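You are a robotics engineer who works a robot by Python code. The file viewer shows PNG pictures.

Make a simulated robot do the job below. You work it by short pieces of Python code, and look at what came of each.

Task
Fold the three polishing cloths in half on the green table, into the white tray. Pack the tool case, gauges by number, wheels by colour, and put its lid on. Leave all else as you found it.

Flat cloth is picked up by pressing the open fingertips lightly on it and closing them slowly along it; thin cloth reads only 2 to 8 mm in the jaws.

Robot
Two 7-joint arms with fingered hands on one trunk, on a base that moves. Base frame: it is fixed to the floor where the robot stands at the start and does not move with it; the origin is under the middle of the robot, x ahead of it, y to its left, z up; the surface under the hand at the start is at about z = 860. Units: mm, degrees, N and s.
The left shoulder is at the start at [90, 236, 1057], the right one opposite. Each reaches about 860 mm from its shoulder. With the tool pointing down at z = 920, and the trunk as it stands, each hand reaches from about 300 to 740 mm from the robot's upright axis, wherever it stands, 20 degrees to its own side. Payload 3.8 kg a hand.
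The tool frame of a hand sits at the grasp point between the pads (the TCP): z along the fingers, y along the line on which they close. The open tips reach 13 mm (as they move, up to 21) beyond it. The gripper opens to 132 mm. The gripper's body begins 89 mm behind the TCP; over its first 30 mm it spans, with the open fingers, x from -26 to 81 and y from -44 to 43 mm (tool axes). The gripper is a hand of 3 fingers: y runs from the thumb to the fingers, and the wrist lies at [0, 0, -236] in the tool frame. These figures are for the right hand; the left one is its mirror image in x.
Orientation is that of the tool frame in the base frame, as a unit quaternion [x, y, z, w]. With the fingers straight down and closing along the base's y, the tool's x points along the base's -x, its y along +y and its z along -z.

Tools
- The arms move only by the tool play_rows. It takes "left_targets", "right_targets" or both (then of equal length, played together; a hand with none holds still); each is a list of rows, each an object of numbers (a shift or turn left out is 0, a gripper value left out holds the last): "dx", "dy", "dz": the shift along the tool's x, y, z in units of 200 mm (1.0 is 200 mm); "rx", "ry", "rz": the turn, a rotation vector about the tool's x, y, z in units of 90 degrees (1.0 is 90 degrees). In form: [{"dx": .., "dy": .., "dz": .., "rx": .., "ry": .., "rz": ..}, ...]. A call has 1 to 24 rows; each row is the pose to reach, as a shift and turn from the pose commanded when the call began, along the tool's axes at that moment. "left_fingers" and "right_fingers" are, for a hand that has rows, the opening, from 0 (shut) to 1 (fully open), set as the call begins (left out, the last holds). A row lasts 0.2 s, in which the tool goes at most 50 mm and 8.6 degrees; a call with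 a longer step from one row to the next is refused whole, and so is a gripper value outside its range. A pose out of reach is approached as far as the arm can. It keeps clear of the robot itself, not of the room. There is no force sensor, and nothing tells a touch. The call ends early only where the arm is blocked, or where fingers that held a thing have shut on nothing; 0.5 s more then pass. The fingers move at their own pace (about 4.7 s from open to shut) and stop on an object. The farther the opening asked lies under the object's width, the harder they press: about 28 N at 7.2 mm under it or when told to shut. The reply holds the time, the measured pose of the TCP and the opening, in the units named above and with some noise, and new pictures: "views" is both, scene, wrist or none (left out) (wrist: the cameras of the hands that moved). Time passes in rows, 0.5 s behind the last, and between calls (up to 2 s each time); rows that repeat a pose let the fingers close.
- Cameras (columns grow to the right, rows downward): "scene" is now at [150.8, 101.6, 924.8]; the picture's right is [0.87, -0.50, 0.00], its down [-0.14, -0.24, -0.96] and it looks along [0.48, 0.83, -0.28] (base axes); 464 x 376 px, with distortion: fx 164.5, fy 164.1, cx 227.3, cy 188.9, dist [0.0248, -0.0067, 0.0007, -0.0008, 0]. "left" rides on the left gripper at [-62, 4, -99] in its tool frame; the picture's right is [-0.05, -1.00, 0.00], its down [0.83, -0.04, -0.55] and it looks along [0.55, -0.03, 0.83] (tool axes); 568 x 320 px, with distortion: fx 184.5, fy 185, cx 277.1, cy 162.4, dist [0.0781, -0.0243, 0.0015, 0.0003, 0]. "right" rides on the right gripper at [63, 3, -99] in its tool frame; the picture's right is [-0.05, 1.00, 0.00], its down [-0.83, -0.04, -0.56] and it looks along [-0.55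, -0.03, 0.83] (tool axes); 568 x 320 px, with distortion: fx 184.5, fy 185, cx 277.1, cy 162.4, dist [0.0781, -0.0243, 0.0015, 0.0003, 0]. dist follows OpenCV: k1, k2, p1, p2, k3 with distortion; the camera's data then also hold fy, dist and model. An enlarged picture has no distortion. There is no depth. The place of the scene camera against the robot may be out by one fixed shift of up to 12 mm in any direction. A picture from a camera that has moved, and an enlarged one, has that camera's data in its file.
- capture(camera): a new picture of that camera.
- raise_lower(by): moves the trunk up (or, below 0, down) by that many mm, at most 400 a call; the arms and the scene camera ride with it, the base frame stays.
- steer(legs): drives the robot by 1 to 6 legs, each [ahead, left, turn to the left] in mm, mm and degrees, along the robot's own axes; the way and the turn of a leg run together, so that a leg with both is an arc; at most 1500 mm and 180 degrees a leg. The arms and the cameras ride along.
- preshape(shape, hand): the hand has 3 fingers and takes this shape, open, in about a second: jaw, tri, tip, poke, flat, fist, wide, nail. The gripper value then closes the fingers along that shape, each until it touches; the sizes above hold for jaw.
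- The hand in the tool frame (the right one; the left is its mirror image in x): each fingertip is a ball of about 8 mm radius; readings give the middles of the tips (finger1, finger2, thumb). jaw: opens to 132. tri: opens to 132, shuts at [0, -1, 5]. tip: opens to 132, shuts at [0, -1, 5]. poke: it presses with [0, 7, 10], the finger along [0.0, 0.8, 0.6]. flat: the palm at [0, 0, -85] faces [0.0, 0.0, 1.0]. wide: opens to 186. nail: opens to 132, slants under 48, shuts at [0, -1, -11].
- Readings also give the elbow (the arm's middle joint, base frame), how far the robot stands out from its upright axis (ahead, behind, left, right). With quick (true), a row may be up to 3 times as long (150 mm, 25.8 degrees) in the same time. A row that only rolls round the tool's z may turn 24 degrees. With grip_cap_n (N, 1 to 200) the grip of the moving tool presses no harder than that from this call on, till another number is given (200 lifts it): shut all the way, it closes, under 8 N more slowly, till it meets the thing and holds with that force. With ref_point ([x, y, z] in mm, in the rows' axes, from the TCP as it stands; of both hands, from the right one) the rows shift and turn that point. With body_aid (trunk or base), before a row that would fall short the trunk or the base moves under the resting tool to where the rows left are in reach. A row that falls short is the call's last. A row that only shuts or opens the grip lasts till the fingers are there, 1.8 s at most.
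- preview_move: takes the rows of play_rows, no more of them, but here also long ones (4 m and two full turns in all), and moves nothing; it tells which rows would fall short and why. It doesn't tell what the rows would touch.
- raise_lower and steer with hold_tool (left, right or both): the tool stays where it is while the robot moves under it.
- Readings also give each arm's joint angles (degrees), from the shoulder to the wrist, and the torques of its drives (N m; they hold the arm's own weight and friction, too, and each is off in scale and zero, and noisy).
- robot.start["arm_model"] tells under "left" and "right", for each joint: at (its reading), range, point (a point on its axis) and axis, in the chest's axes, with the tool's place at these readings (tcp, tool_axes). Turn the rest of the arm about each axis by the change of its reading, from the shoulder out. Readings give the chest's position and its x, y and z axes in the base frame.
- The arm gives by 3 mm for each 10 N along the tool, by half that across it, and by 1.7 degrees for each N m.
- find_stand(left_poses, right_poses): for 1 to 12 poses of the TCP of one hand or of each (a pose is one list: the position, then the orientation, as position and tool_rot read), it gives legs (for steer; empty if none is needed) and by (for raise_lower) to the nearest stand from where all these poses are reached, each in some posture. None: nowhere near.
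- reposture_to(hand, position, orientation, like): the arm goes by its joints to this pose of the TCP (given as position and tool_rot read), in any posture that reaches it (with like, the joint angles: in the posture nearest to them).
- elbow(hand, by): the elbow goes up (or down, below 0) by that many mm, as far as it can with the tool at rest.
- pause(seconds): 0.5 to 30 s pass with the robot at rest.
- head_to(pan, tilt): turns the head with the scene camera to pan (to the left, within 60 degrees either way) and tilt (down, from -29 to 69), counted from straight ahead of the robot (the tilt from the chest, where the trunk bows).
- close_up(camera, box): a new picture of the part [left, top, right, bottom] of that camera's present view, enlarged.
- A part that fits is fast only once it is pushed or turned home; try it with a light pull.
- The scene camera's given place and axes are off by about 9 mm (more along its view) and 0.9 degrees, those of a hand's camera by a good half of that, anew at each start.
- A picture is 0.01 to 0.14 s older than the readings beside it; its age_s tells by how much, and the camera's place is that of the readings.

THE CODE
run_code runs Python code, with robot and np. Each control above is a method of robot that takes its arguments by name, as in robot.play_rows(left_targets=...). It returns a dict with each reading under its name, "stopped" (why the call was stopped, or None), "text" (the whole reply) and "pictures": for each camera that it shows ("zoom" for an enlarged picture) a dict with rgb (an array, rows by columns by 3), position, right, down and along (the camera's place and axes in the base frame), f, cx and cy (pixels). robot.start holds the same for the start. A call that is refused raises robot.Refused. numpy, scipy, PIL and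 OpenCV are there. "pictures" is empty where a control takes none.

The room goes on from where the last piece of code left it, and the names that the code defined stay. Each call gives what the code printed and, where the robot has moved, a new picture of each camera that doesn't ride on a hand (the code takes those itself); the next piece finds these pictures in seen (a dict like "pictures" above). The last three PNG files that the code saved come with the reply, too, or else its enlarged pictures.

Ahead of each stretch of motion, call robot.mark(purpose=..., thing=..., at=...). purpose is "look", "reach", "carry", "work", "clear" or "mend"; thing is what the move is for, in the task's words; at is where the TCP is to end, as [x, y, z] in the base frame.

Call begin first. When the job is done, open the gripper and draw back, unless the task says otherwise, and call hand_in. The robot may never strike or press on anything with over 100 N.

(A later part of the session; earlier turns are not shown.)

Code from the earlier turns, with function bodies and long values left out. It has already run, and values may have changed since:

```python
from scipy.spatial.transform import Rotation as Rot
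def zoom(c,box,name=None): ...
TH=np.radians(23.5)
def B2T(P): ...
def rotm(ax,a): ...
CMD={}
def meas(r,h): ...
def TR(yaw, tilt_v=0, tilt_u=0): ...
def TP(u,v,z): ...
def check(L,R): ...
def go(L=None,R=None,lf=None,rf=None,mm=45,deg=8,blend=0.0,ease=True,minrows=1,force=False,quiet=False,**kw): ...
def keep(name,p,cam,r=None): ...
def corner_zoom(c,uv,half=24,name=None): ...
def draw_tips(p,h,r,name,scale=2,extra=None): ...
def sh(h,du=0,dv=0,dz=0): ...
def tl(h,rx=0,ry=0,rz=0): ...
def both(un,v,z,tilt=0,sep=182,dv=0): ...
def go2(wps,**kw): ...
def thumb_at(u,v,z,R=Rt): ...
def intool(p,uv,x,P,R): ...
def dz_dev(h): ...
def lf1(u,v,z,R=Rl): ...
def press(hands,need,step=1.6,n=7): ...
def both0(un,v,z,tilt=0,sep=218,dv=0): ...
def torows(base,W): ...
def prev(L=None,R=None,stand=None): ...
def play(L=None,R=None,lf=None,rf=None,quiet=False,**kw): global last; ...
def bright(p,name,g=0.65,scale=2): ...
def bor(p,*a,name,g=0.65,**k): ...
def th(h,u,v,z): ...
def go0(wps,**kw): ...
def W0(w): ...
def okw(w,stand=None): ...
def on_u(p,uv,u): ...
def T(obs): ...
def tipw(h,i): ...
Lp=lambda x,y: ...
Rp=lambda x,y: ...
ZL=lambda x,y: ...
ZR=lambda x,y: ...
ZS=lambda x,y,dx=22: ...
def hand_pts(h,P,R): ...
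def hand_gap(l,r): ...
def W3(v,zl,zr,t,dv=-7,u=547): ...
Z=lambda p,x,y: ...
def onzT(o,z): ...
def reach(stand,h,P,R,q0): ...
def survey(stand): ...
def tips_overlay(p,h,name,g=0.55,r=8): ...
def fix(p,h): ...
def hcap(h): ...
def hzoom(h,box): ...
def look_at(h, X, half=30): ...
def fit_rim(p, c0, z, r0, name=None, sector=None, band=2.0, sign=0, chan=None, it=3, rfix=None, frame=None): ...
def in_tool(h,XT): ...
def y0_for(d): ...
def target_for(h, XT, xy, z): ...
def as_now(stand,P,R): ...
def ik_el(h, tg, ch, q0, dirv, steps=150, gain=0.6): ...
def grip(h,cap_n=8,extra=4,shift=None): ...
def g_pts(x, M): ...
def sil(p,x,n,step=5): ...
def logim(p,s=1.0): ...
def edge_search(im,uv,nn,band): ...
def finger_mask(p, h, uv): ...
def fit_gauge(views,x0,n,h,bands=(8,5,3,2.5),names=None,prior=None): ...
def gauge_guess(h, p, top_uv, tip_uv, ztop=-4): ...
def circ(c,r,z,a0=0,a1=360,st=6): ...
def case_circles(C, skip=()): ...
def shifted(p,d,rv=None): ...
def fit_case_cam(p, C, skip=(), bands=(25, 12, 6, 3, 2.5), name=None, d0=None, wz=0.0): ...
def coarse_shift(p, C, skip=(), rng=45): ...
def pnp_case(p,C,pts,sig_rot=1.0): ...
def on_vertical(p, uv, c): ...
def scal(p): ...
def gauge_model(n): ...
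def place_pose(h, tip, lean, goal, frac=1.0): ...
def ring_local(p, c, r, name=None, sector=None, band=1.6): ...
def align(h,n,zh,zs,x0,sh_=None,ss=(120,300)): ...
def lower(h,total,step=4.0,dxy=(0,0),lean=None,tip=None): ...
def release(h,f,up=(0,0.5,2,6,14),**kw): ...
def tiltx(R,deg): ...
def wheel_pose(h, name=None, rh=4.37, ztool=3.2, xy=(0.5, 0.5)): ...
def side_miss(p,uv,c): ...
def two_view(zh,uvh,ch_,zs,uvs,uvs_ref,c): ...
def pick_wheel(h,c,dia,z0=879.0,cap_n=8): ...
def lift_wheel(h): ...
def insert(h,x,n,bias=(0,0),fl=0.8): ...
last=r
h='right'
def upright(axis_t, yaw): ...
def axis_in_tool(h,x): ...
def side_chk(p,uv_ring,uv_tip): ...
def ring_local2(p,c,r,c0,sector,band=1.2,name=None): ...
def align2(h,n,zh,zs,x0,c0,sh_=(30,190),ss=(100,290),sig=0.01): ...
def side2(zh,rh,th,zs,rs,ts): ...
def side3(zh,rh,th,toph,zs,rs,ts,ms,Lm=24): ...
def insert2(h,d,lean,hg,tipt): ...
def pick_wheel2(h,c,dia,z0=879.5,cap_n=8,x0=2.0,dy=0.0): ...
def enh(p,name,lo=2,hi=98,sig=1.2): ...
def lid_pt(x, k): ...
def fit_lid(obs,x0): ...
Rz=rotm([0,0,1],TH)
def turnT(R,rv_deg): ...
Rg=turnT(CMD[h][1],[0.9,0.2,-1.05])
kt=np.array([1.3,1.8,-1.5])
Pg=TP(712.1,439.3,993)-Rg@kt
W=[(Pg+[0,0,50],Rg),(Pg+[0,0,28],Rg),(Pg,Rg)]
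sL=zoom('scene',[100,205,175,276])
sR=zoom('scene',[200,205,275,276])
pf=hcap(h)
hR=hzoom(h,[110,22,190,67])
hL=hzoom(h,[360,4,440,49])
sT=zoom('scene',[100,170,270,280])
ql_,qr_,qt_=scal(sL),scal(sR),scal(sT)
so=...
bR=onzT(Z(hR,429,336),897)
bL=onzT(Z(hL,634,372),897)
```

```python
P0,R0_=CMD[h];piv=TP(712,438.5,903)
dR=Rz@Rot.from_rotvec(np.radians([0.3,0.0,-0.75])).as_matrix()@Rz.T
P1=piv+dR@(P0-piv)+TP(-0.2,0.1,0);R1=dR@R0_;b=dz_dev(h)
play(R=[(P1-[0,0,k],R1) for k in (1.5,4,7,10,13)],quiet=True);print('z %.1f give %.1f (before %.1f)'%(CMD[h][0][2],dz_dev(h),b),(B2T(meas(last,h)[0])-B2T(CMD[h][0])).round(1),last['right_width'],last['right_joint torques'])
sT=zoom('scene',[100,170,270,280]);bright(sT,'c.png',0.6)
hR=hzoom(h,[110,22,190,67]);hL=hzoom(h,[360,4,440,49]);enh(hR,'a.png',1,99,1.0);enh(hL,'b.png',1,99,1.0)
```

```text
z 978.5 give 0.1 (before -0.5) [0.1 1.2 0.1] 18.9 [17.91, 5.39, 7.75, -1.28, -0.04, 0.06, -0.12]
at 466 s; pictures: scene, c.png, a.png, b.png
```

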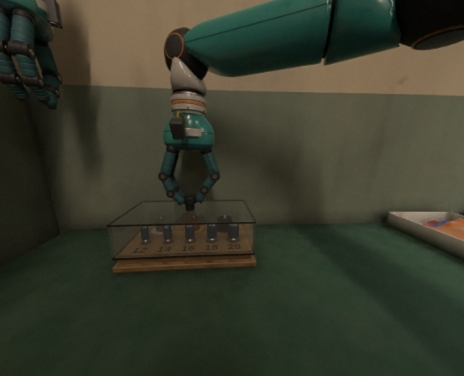

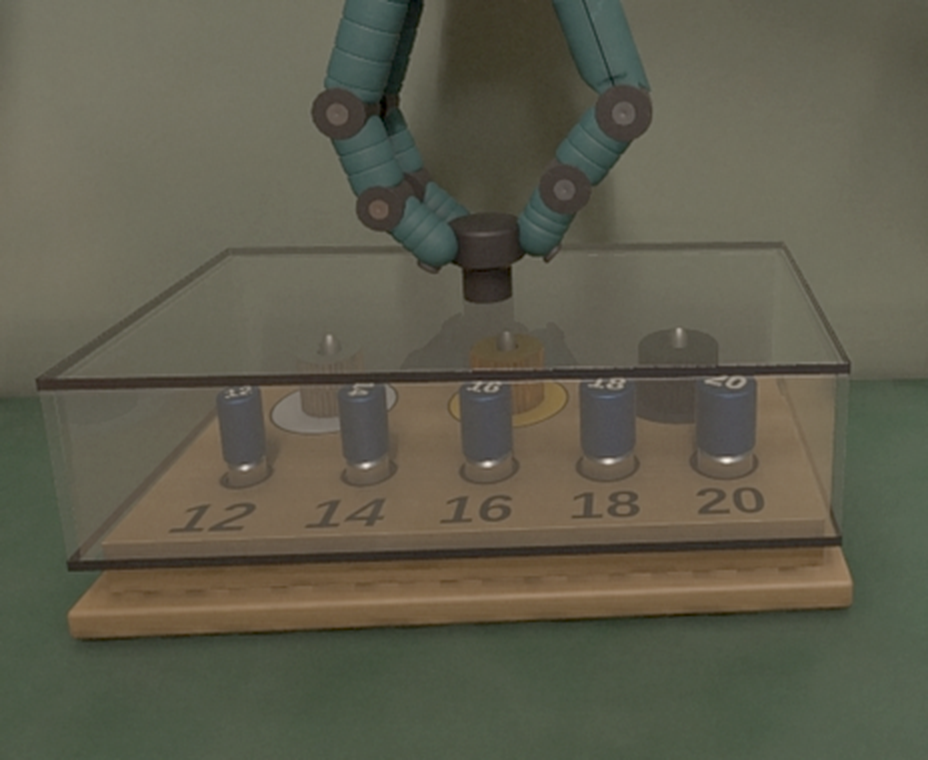

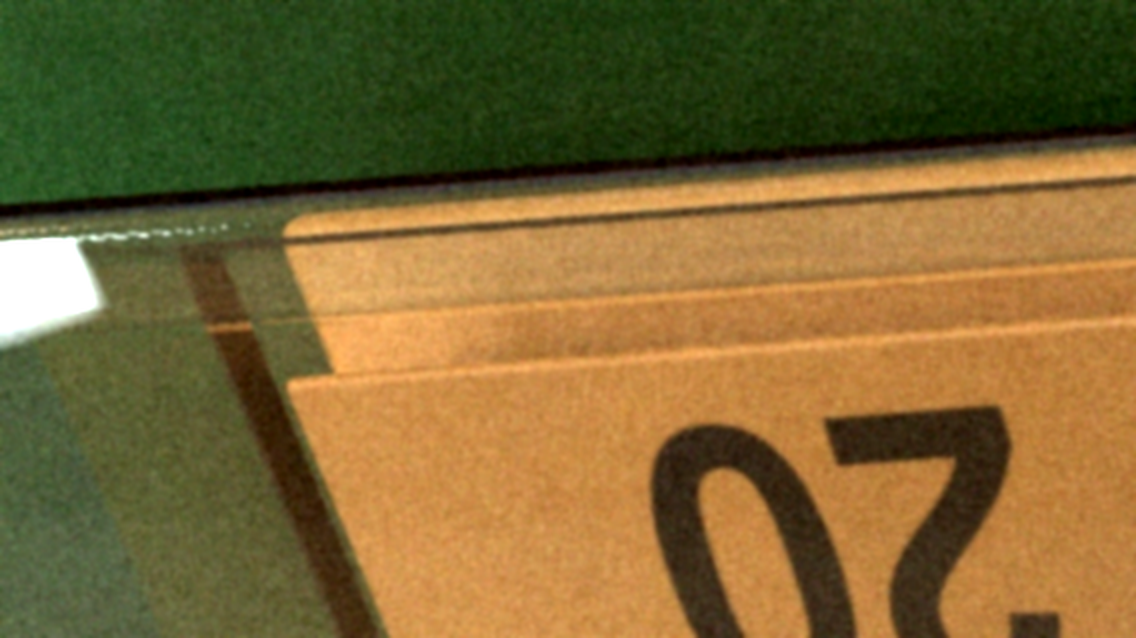

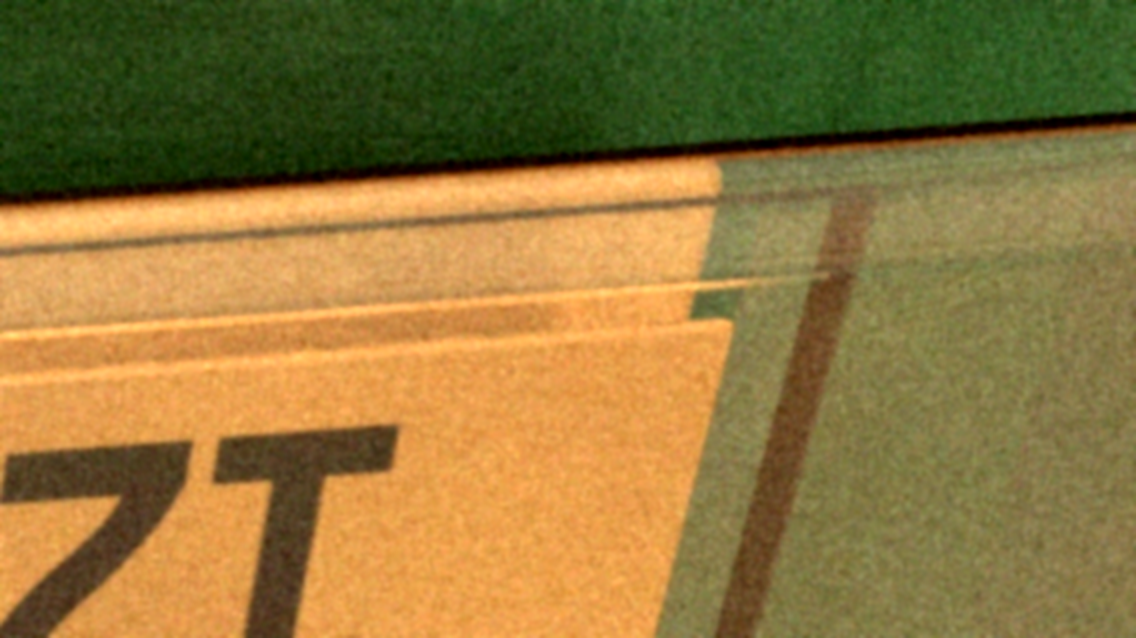

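```python
P0,R0_=CMD[h]
dR=Rz@Rot.from_rotvec(np.radians([0,0,0.15])).as_matrix()@Rz.T
P1=P0+TP(0.5,-0.9,0);R1=dR@R0_;b=dz_dev(h)
play(R=[(P1-[0,0,k],R1) for k in (3,6,9,11.5)],quiet=True);print('z %.1f give %.1f (before %.1f)'%(CMD[h][0][2],dz_dev(h),b),(B2T(meas(last,h)[0])-B2T(CMD[h][0])).round(1),last['right_width'],last['right_joint torques'])
sL=zoom('scene',[102,236,150,276]);sR=zoom('scene',[220,232,268,272]);bright(sL,'a.png',0.6);bright(sR,'b.png',0.6)
sT=zoom('scene',[100,170,270,280]);bright(sT,'c.png',0.6)
```

```text
z 967.0 give -0.3 (before 0.1) [-0.4  1.1 -0.3] 19.2 [18.51, 5.23, 7.46, -1.29, 0.07, -0.14, -0.1]
at 467 s; pictures: scene, a.png, b.png, c.png
```

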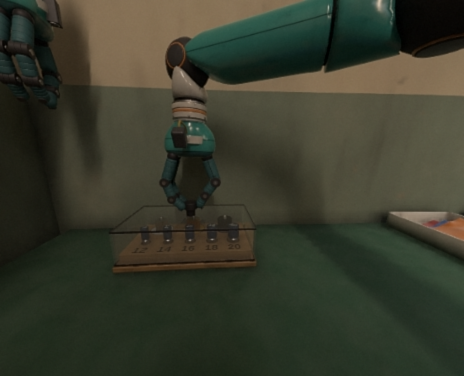

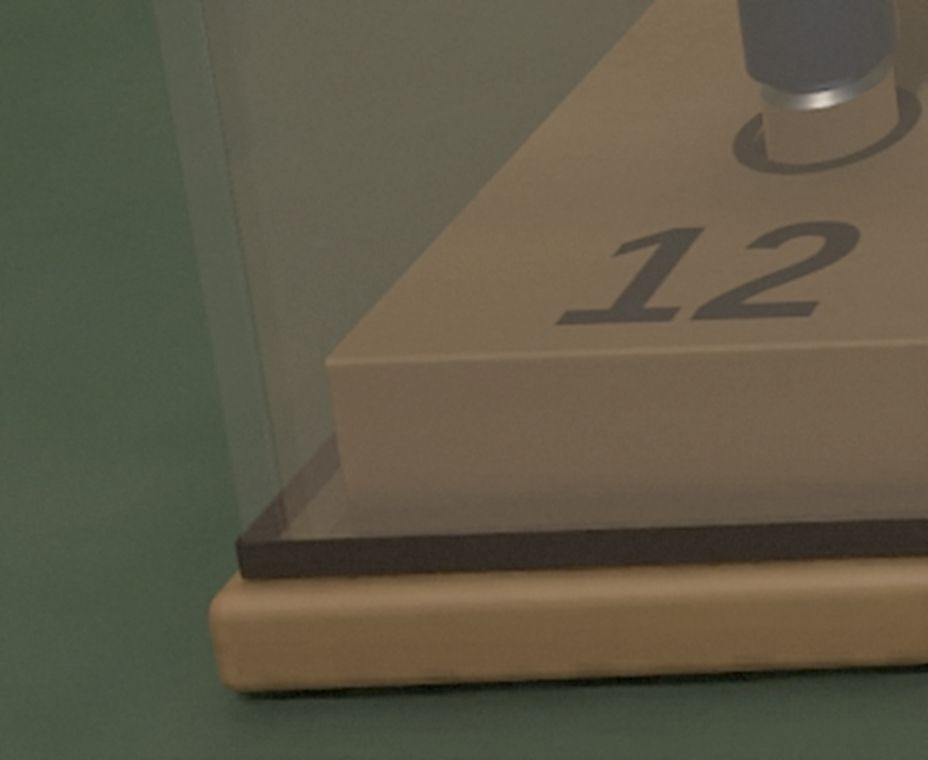

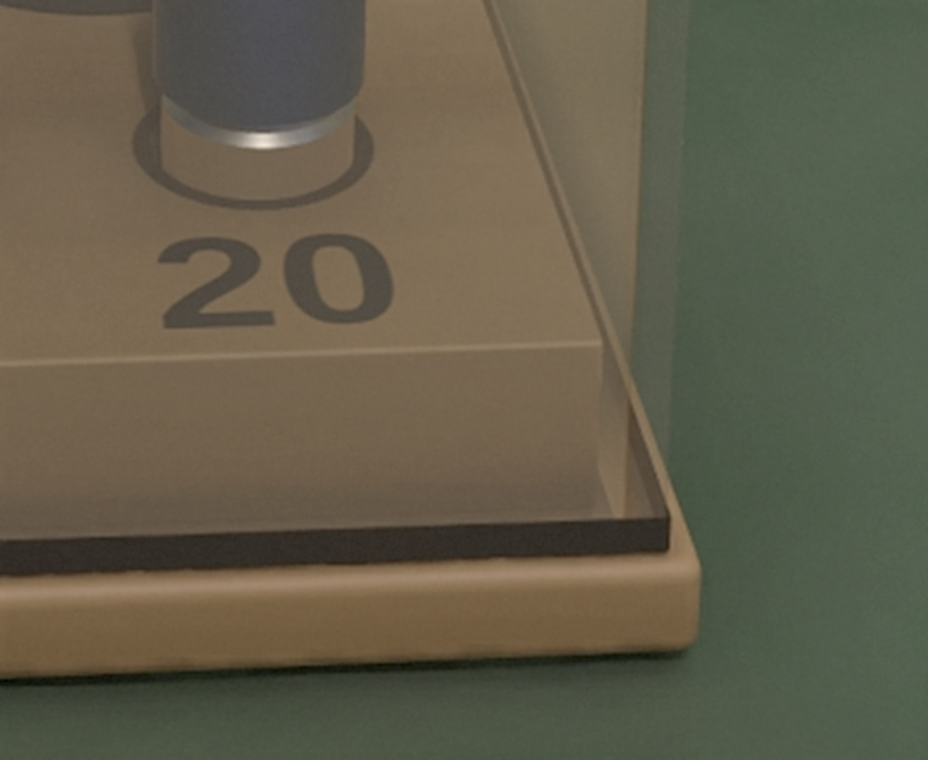

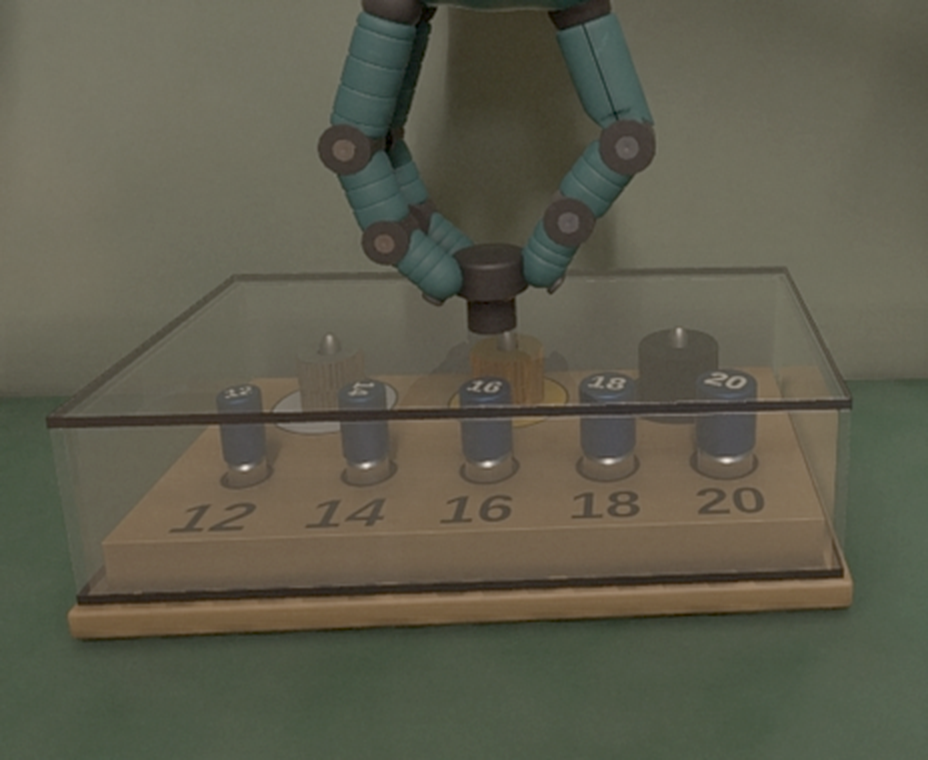

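```python
robot.mark(purpose='work',thing='lid of the tool case',at=[float(v) for v in CMD[h][0]-[0,0,2]])
def band_y(p):
    # rows of the lid's front top trim and the block's front top edge in an enlarged picture
    return p
P0,R0_=CMD[h];SEAT=(P0.copy(),R0_.copy())
pre=zoom('scene',[160,222,215,270])
play(R=[(P0-[0,0,k],R0_) for k in (2,4,6,8)],quiet=True);print('z %.1f give %.1f'%(CMD[h][0][2],dz_dev(h)),(B2T(meas(last,h)[0])-B2T(CMD[h][0])).round(1),last['right_width'],last['right_joint torques'],last['stopped'])
sL=zoom('scene',[102,236,150,276]);sR=zoom('scene',[220,232,268,272]);bright(sL,'a.png',0.6);bright(sR,'b.png',0.6)
sT=zoom('scene',[100,170,270,280]);bright(sT,'c.png',0.6)
```

```text
z 959.0 give 7.1 [-0.   2.   7.1] 18.9 [11.06, 2.91, 3.48, -1.27, -0.09, 0.12, -0.14] None
at 468 s; pictures: scene, a.png, b.png, c.png
```

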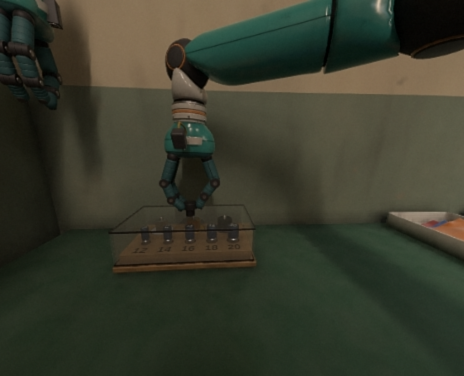

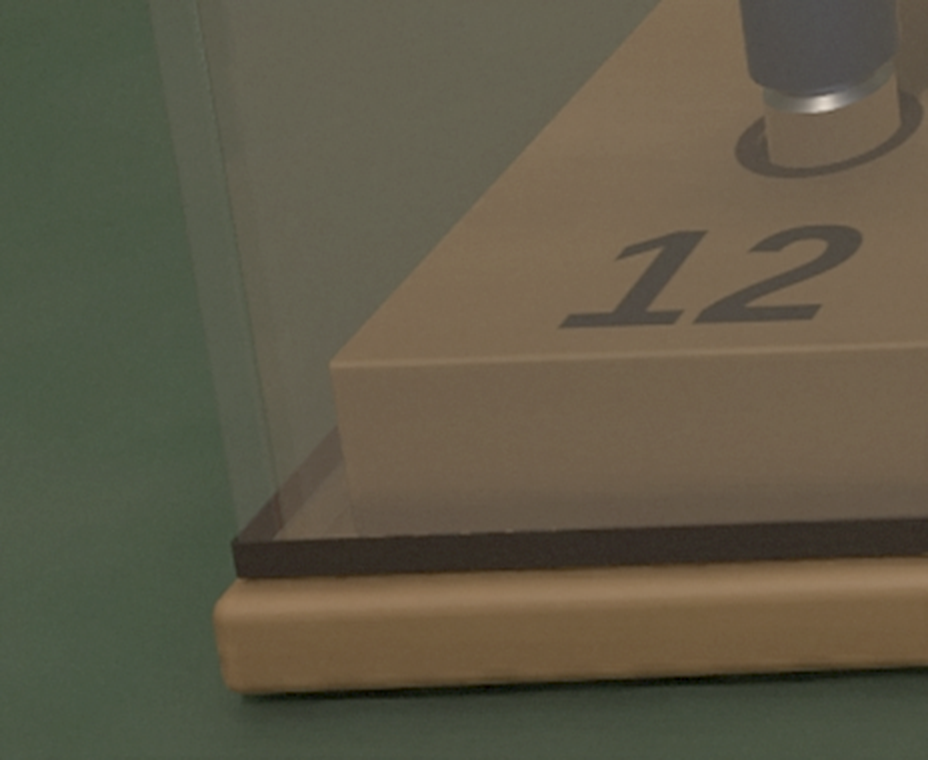

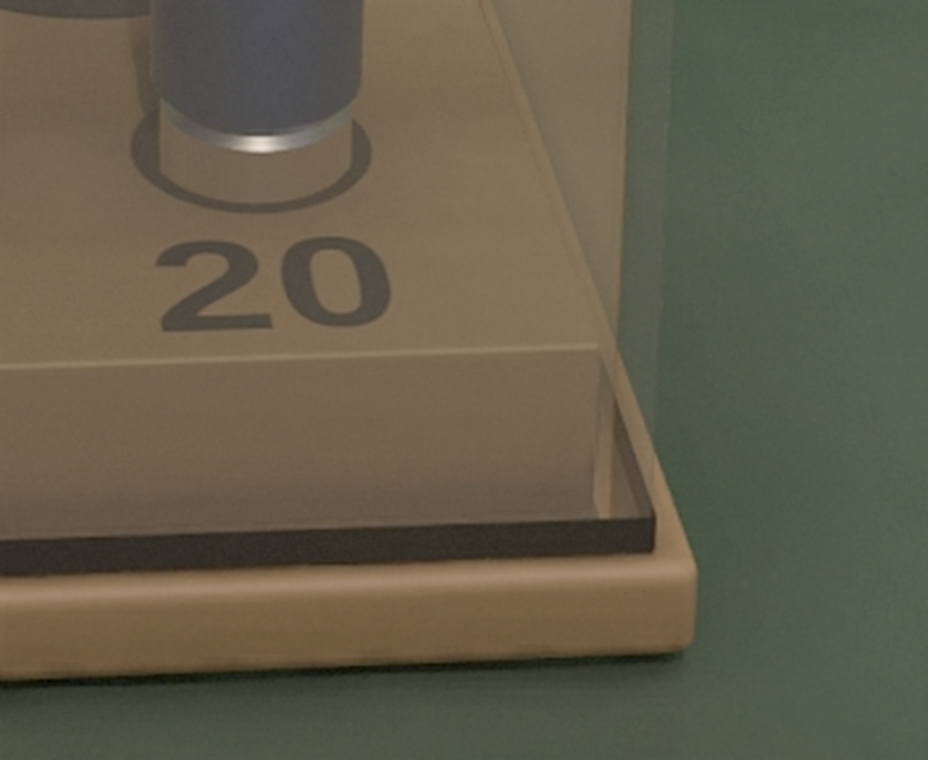

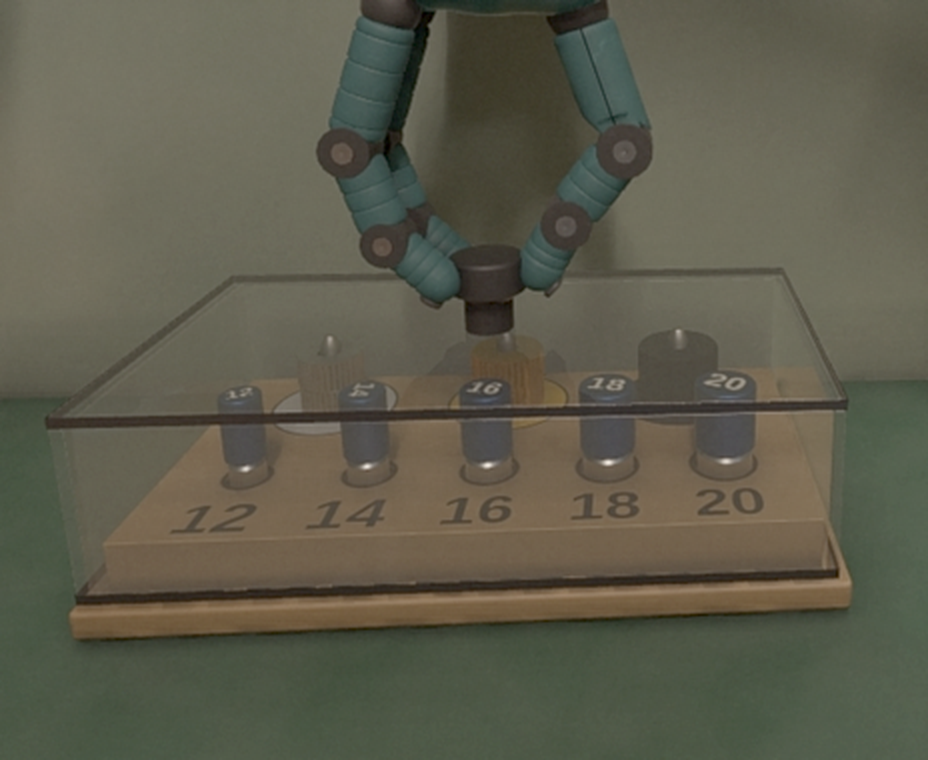

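```python
P0,R0_=SEAT
play(R=[(P0+TP(0,-0.5*j,-k),R0_) for j,k in ((1,11),(2,14),(3,17))],quiet=True);print('z %.1f give %.1f'%(CMD[h][0][2],dz_dev(h)),B2T(meas(last,h)[0]).round(1),last['right_width'],last['right_joint torques'],last['stopped'])
sL=zoom('scene',[102,236,150,276]);sR=zoom('scene',[220,232,268,272]);bright(sL,'a.png',0.6);bright(sR,'b.png',0.6)
sT=zoom('scene',[100,170,270,280]);bright(sT,'c.png',0.6)
```

```text
z 950.0 give 14.9 [713.8 438.  964.9] 20.0 [3.57, 1.77, -1.35, -0.9, -0.13, -0.15, -0.13] None
at 469 s; pictures: scene, a.png, b.png, c.png
```

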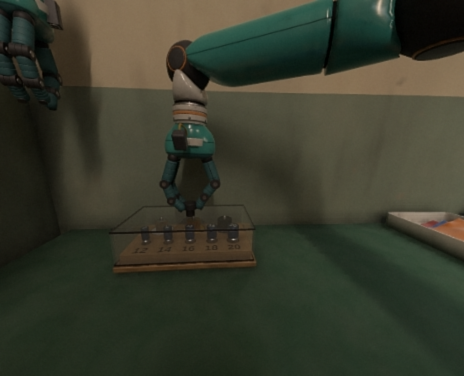

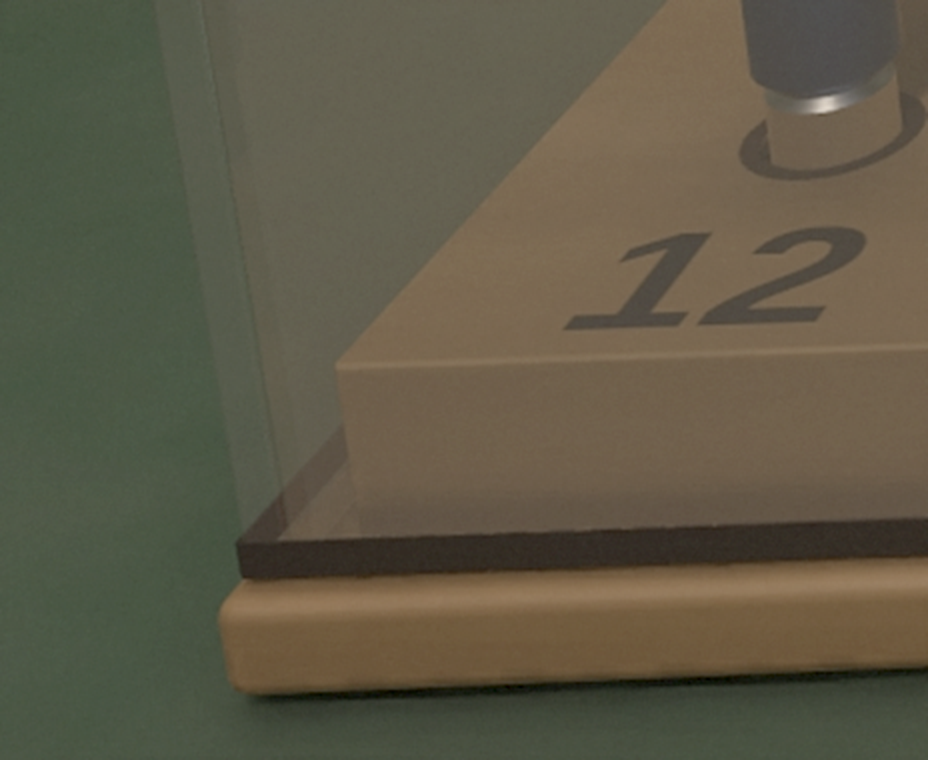

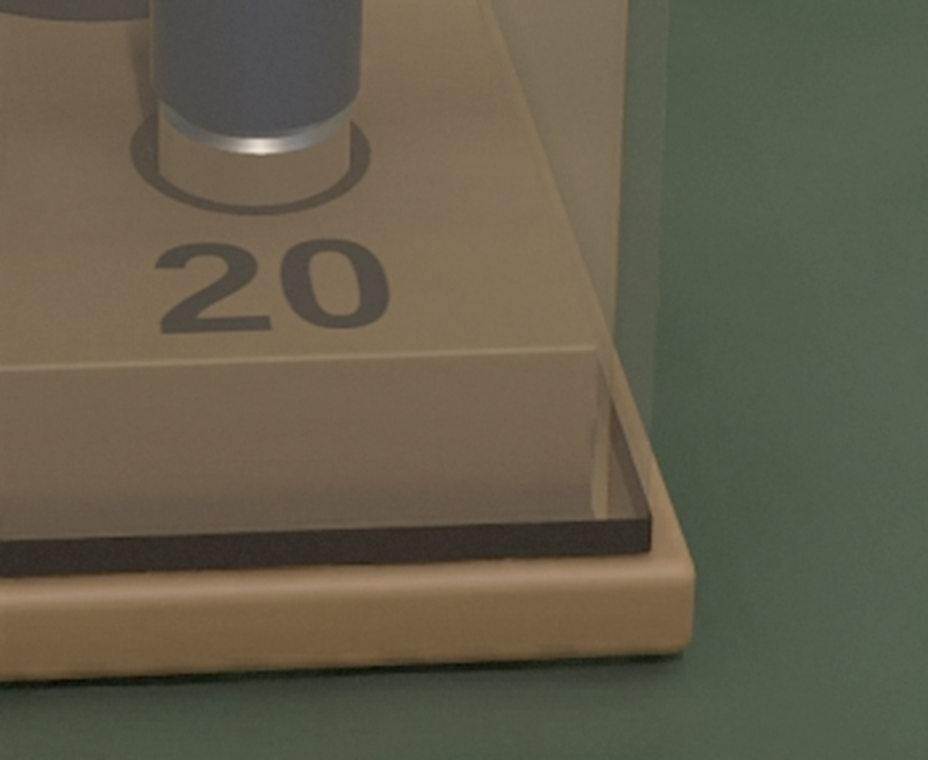

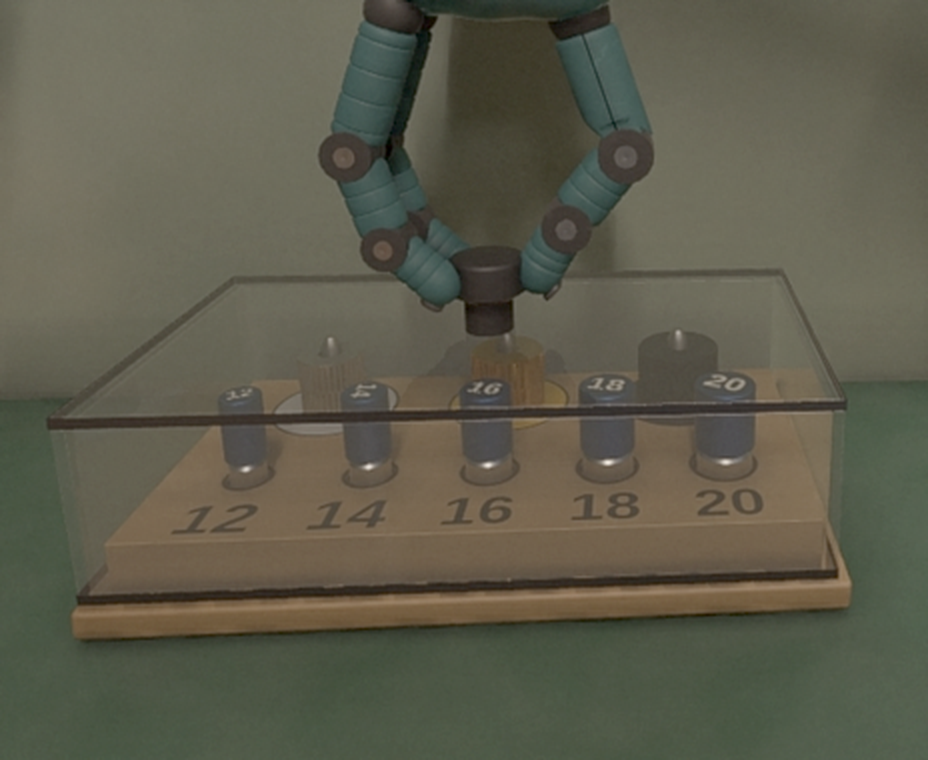

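```python
P0,R0_=SEAT
Pend=TP(640,300,1090)
robot.mark(purpose='clear',thing='lid of the tool case',at=[float(v) for v in Pend])
play(R=[(P0+TP(0,dv,-k),R0_) for dv,k in ((-0.8,9),(-0.3,2.2))],quiet=True);print('give %.1f'%dz_dev(h))
release(h,0.42,up=(0,0.3,1,5,18,38),grip_cap_n=200)
go(R=[(TP(695,405,1055),R0_),(Pend,TR(0))],mm=42,blend=0.3)
sT=zoom('scene',[100,170,270,280]);bright(sT,'a.png',0.6)
bright(hcap(h),'b.png',0.7)
bright(zoom('scene',[380,195,464,262]),'c.png',0.7)
```

```text
give 1.6
t 473.7 stopped None stand [165.1 366.8   9.9] chest [  -2.1  397.9 1175.8] head [-12.1, 13.9]
  left [ 699.2  663.5 1149.7] cmd [ 699.1  661.8 1150.4] yaw 109.8 zax [ 0.  0. -1.] w 30.0 elbow [ 402.  693. 1391.] q [ 137   41 -135   55  -31   84   29]
  right [ 639.9  301.5 1089.6] cmd [ 640.  300. 1090.] yaw -0.2 zax [ 0.  0. -1.] w 55.1 elbow [ 532.   26. 1273.] q [103  59 -68  99 105 -99 -15]
at 474 s; pictures: scene, a.png, b.png, c.png
```

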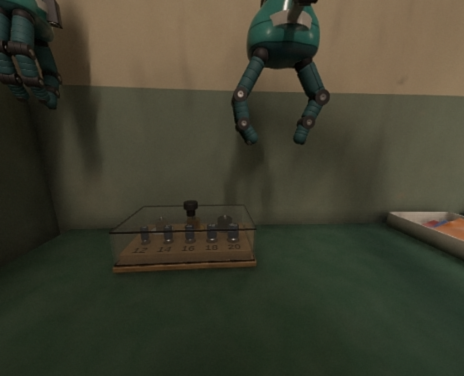

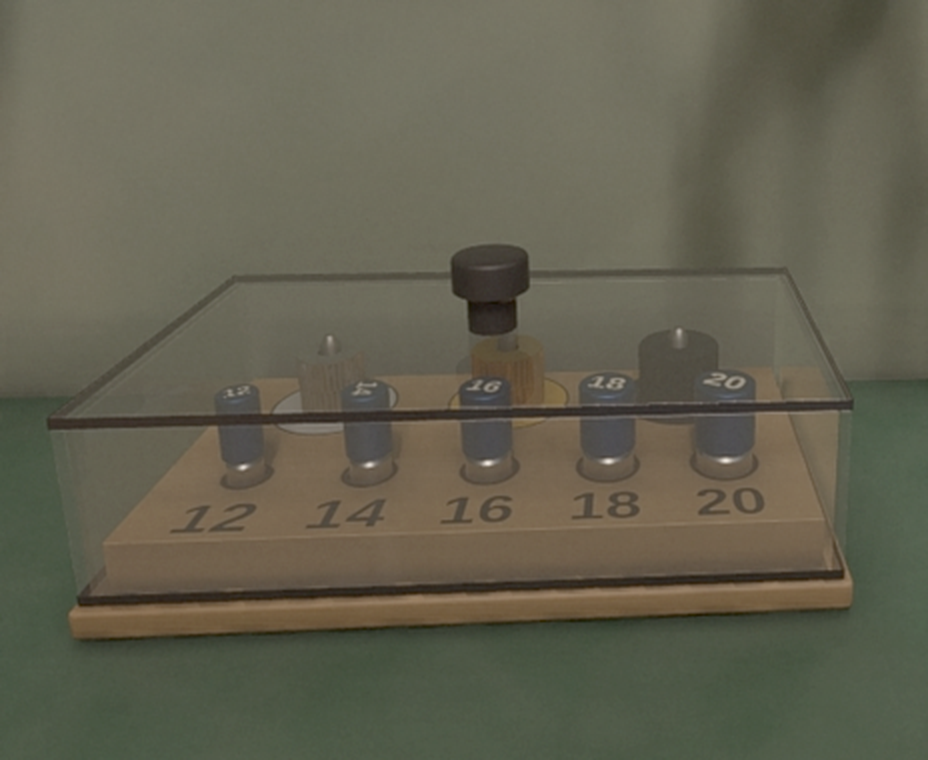

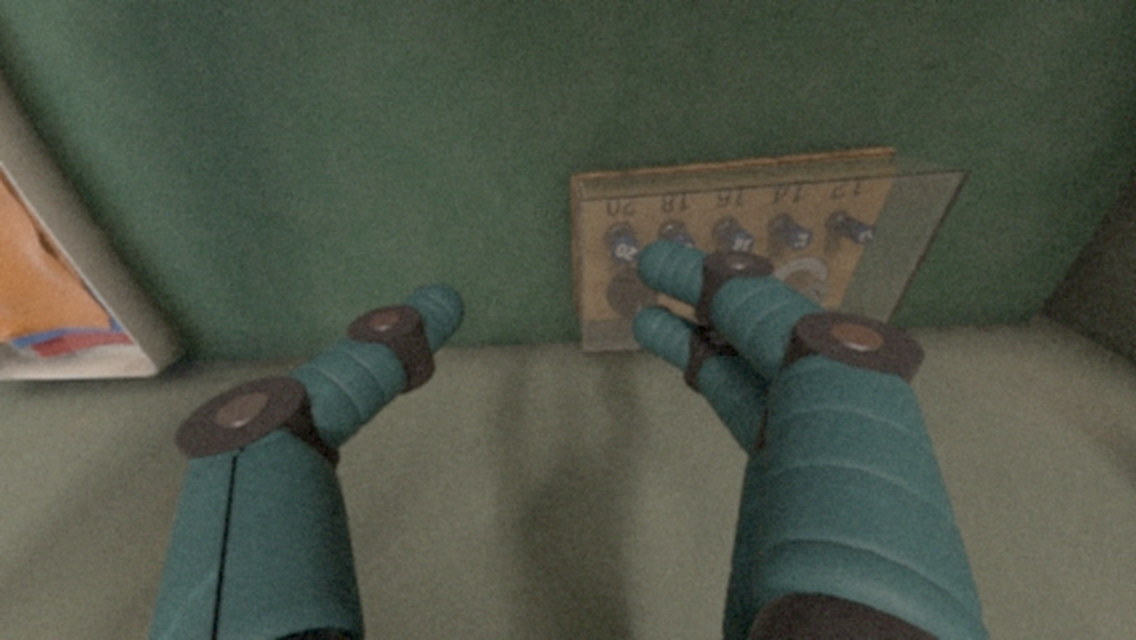

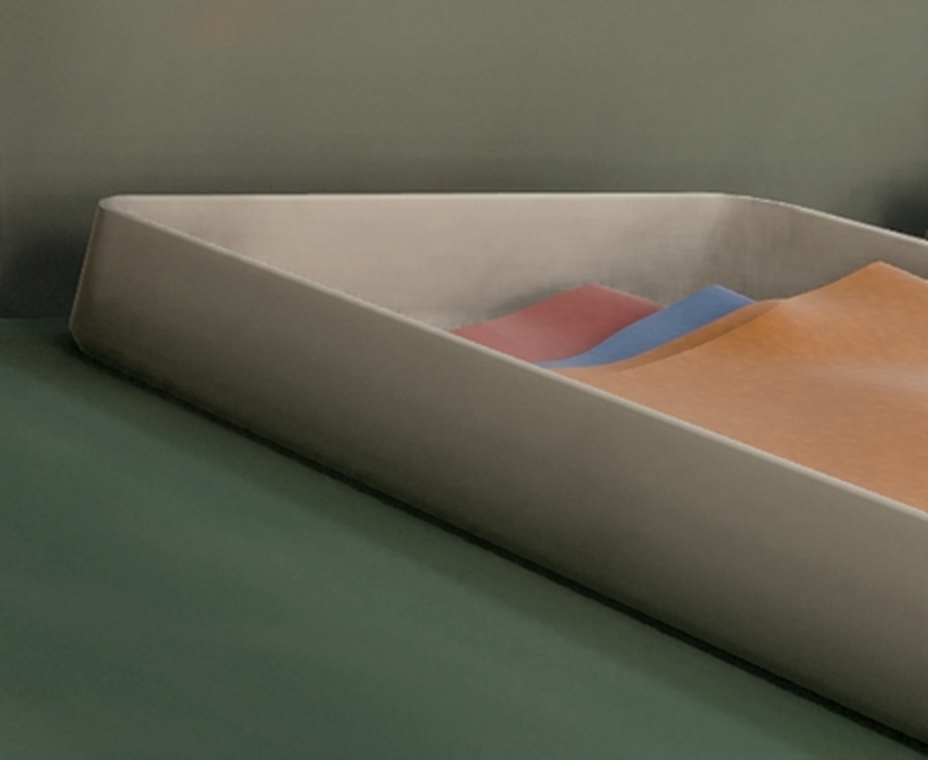

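```python
bright(hcap('left'),'a.png',0.7)
sL=zoom('scene',[102,236,150,276]);sR=zoom('scene',[220,232,268,272]);bright(sL,'b.png',0.6);bright(sR,'c.png',0.6)
print(last['left_width'],last['right_width'])
```

```text
30.0 55.1
at 474 s; pictures: a.png, b.png, c.png
```

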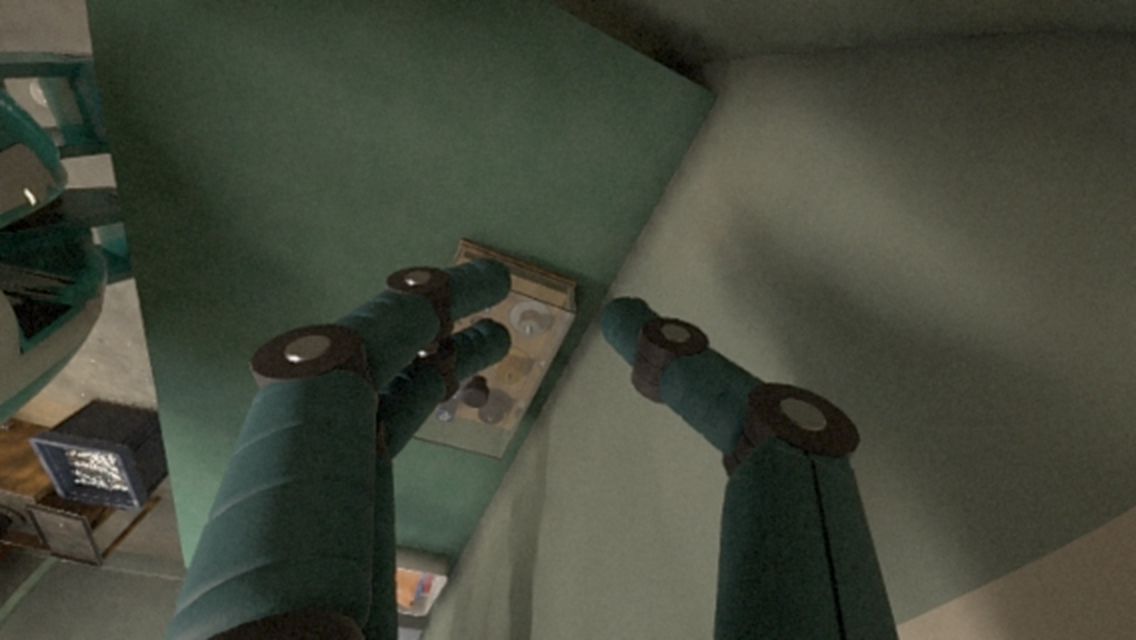

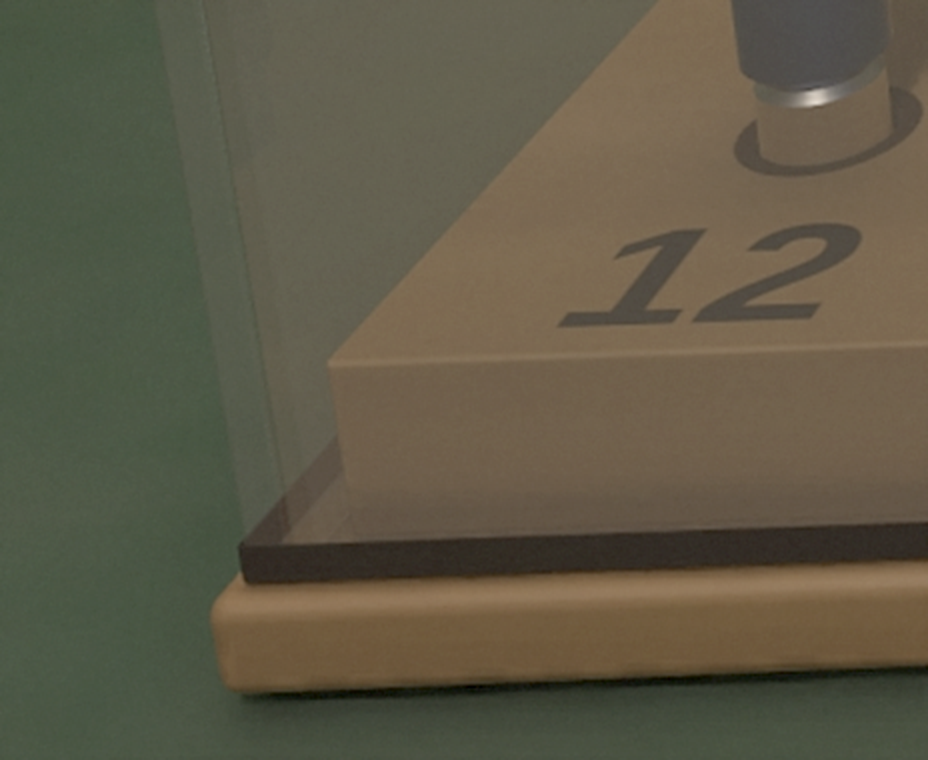

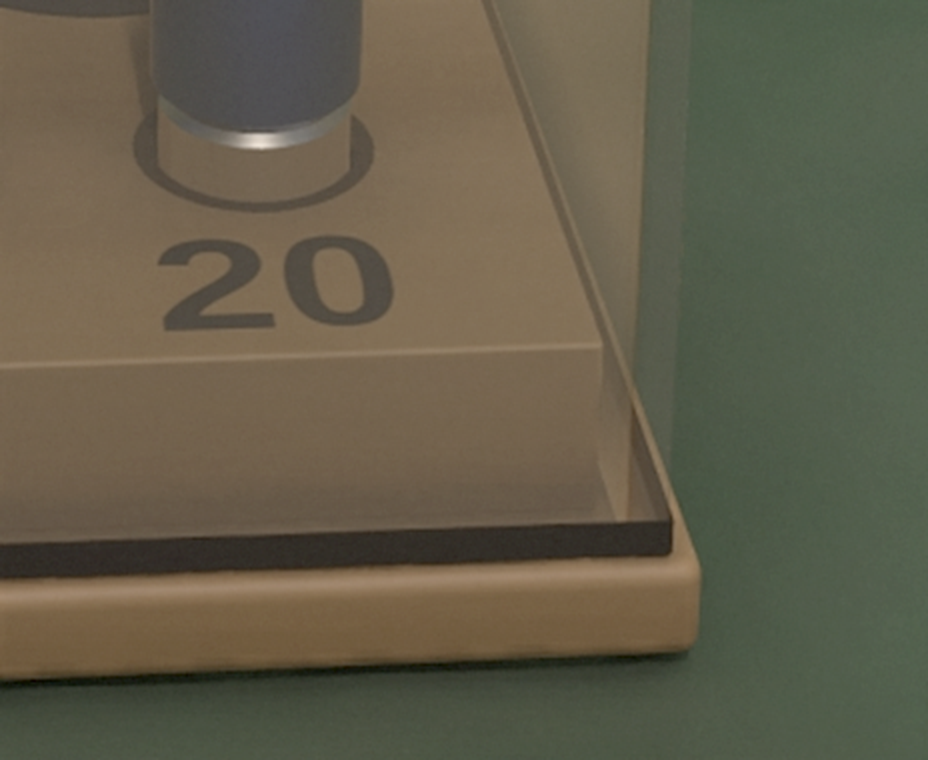

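Request:
hand_in()

```text
Handed in.
```

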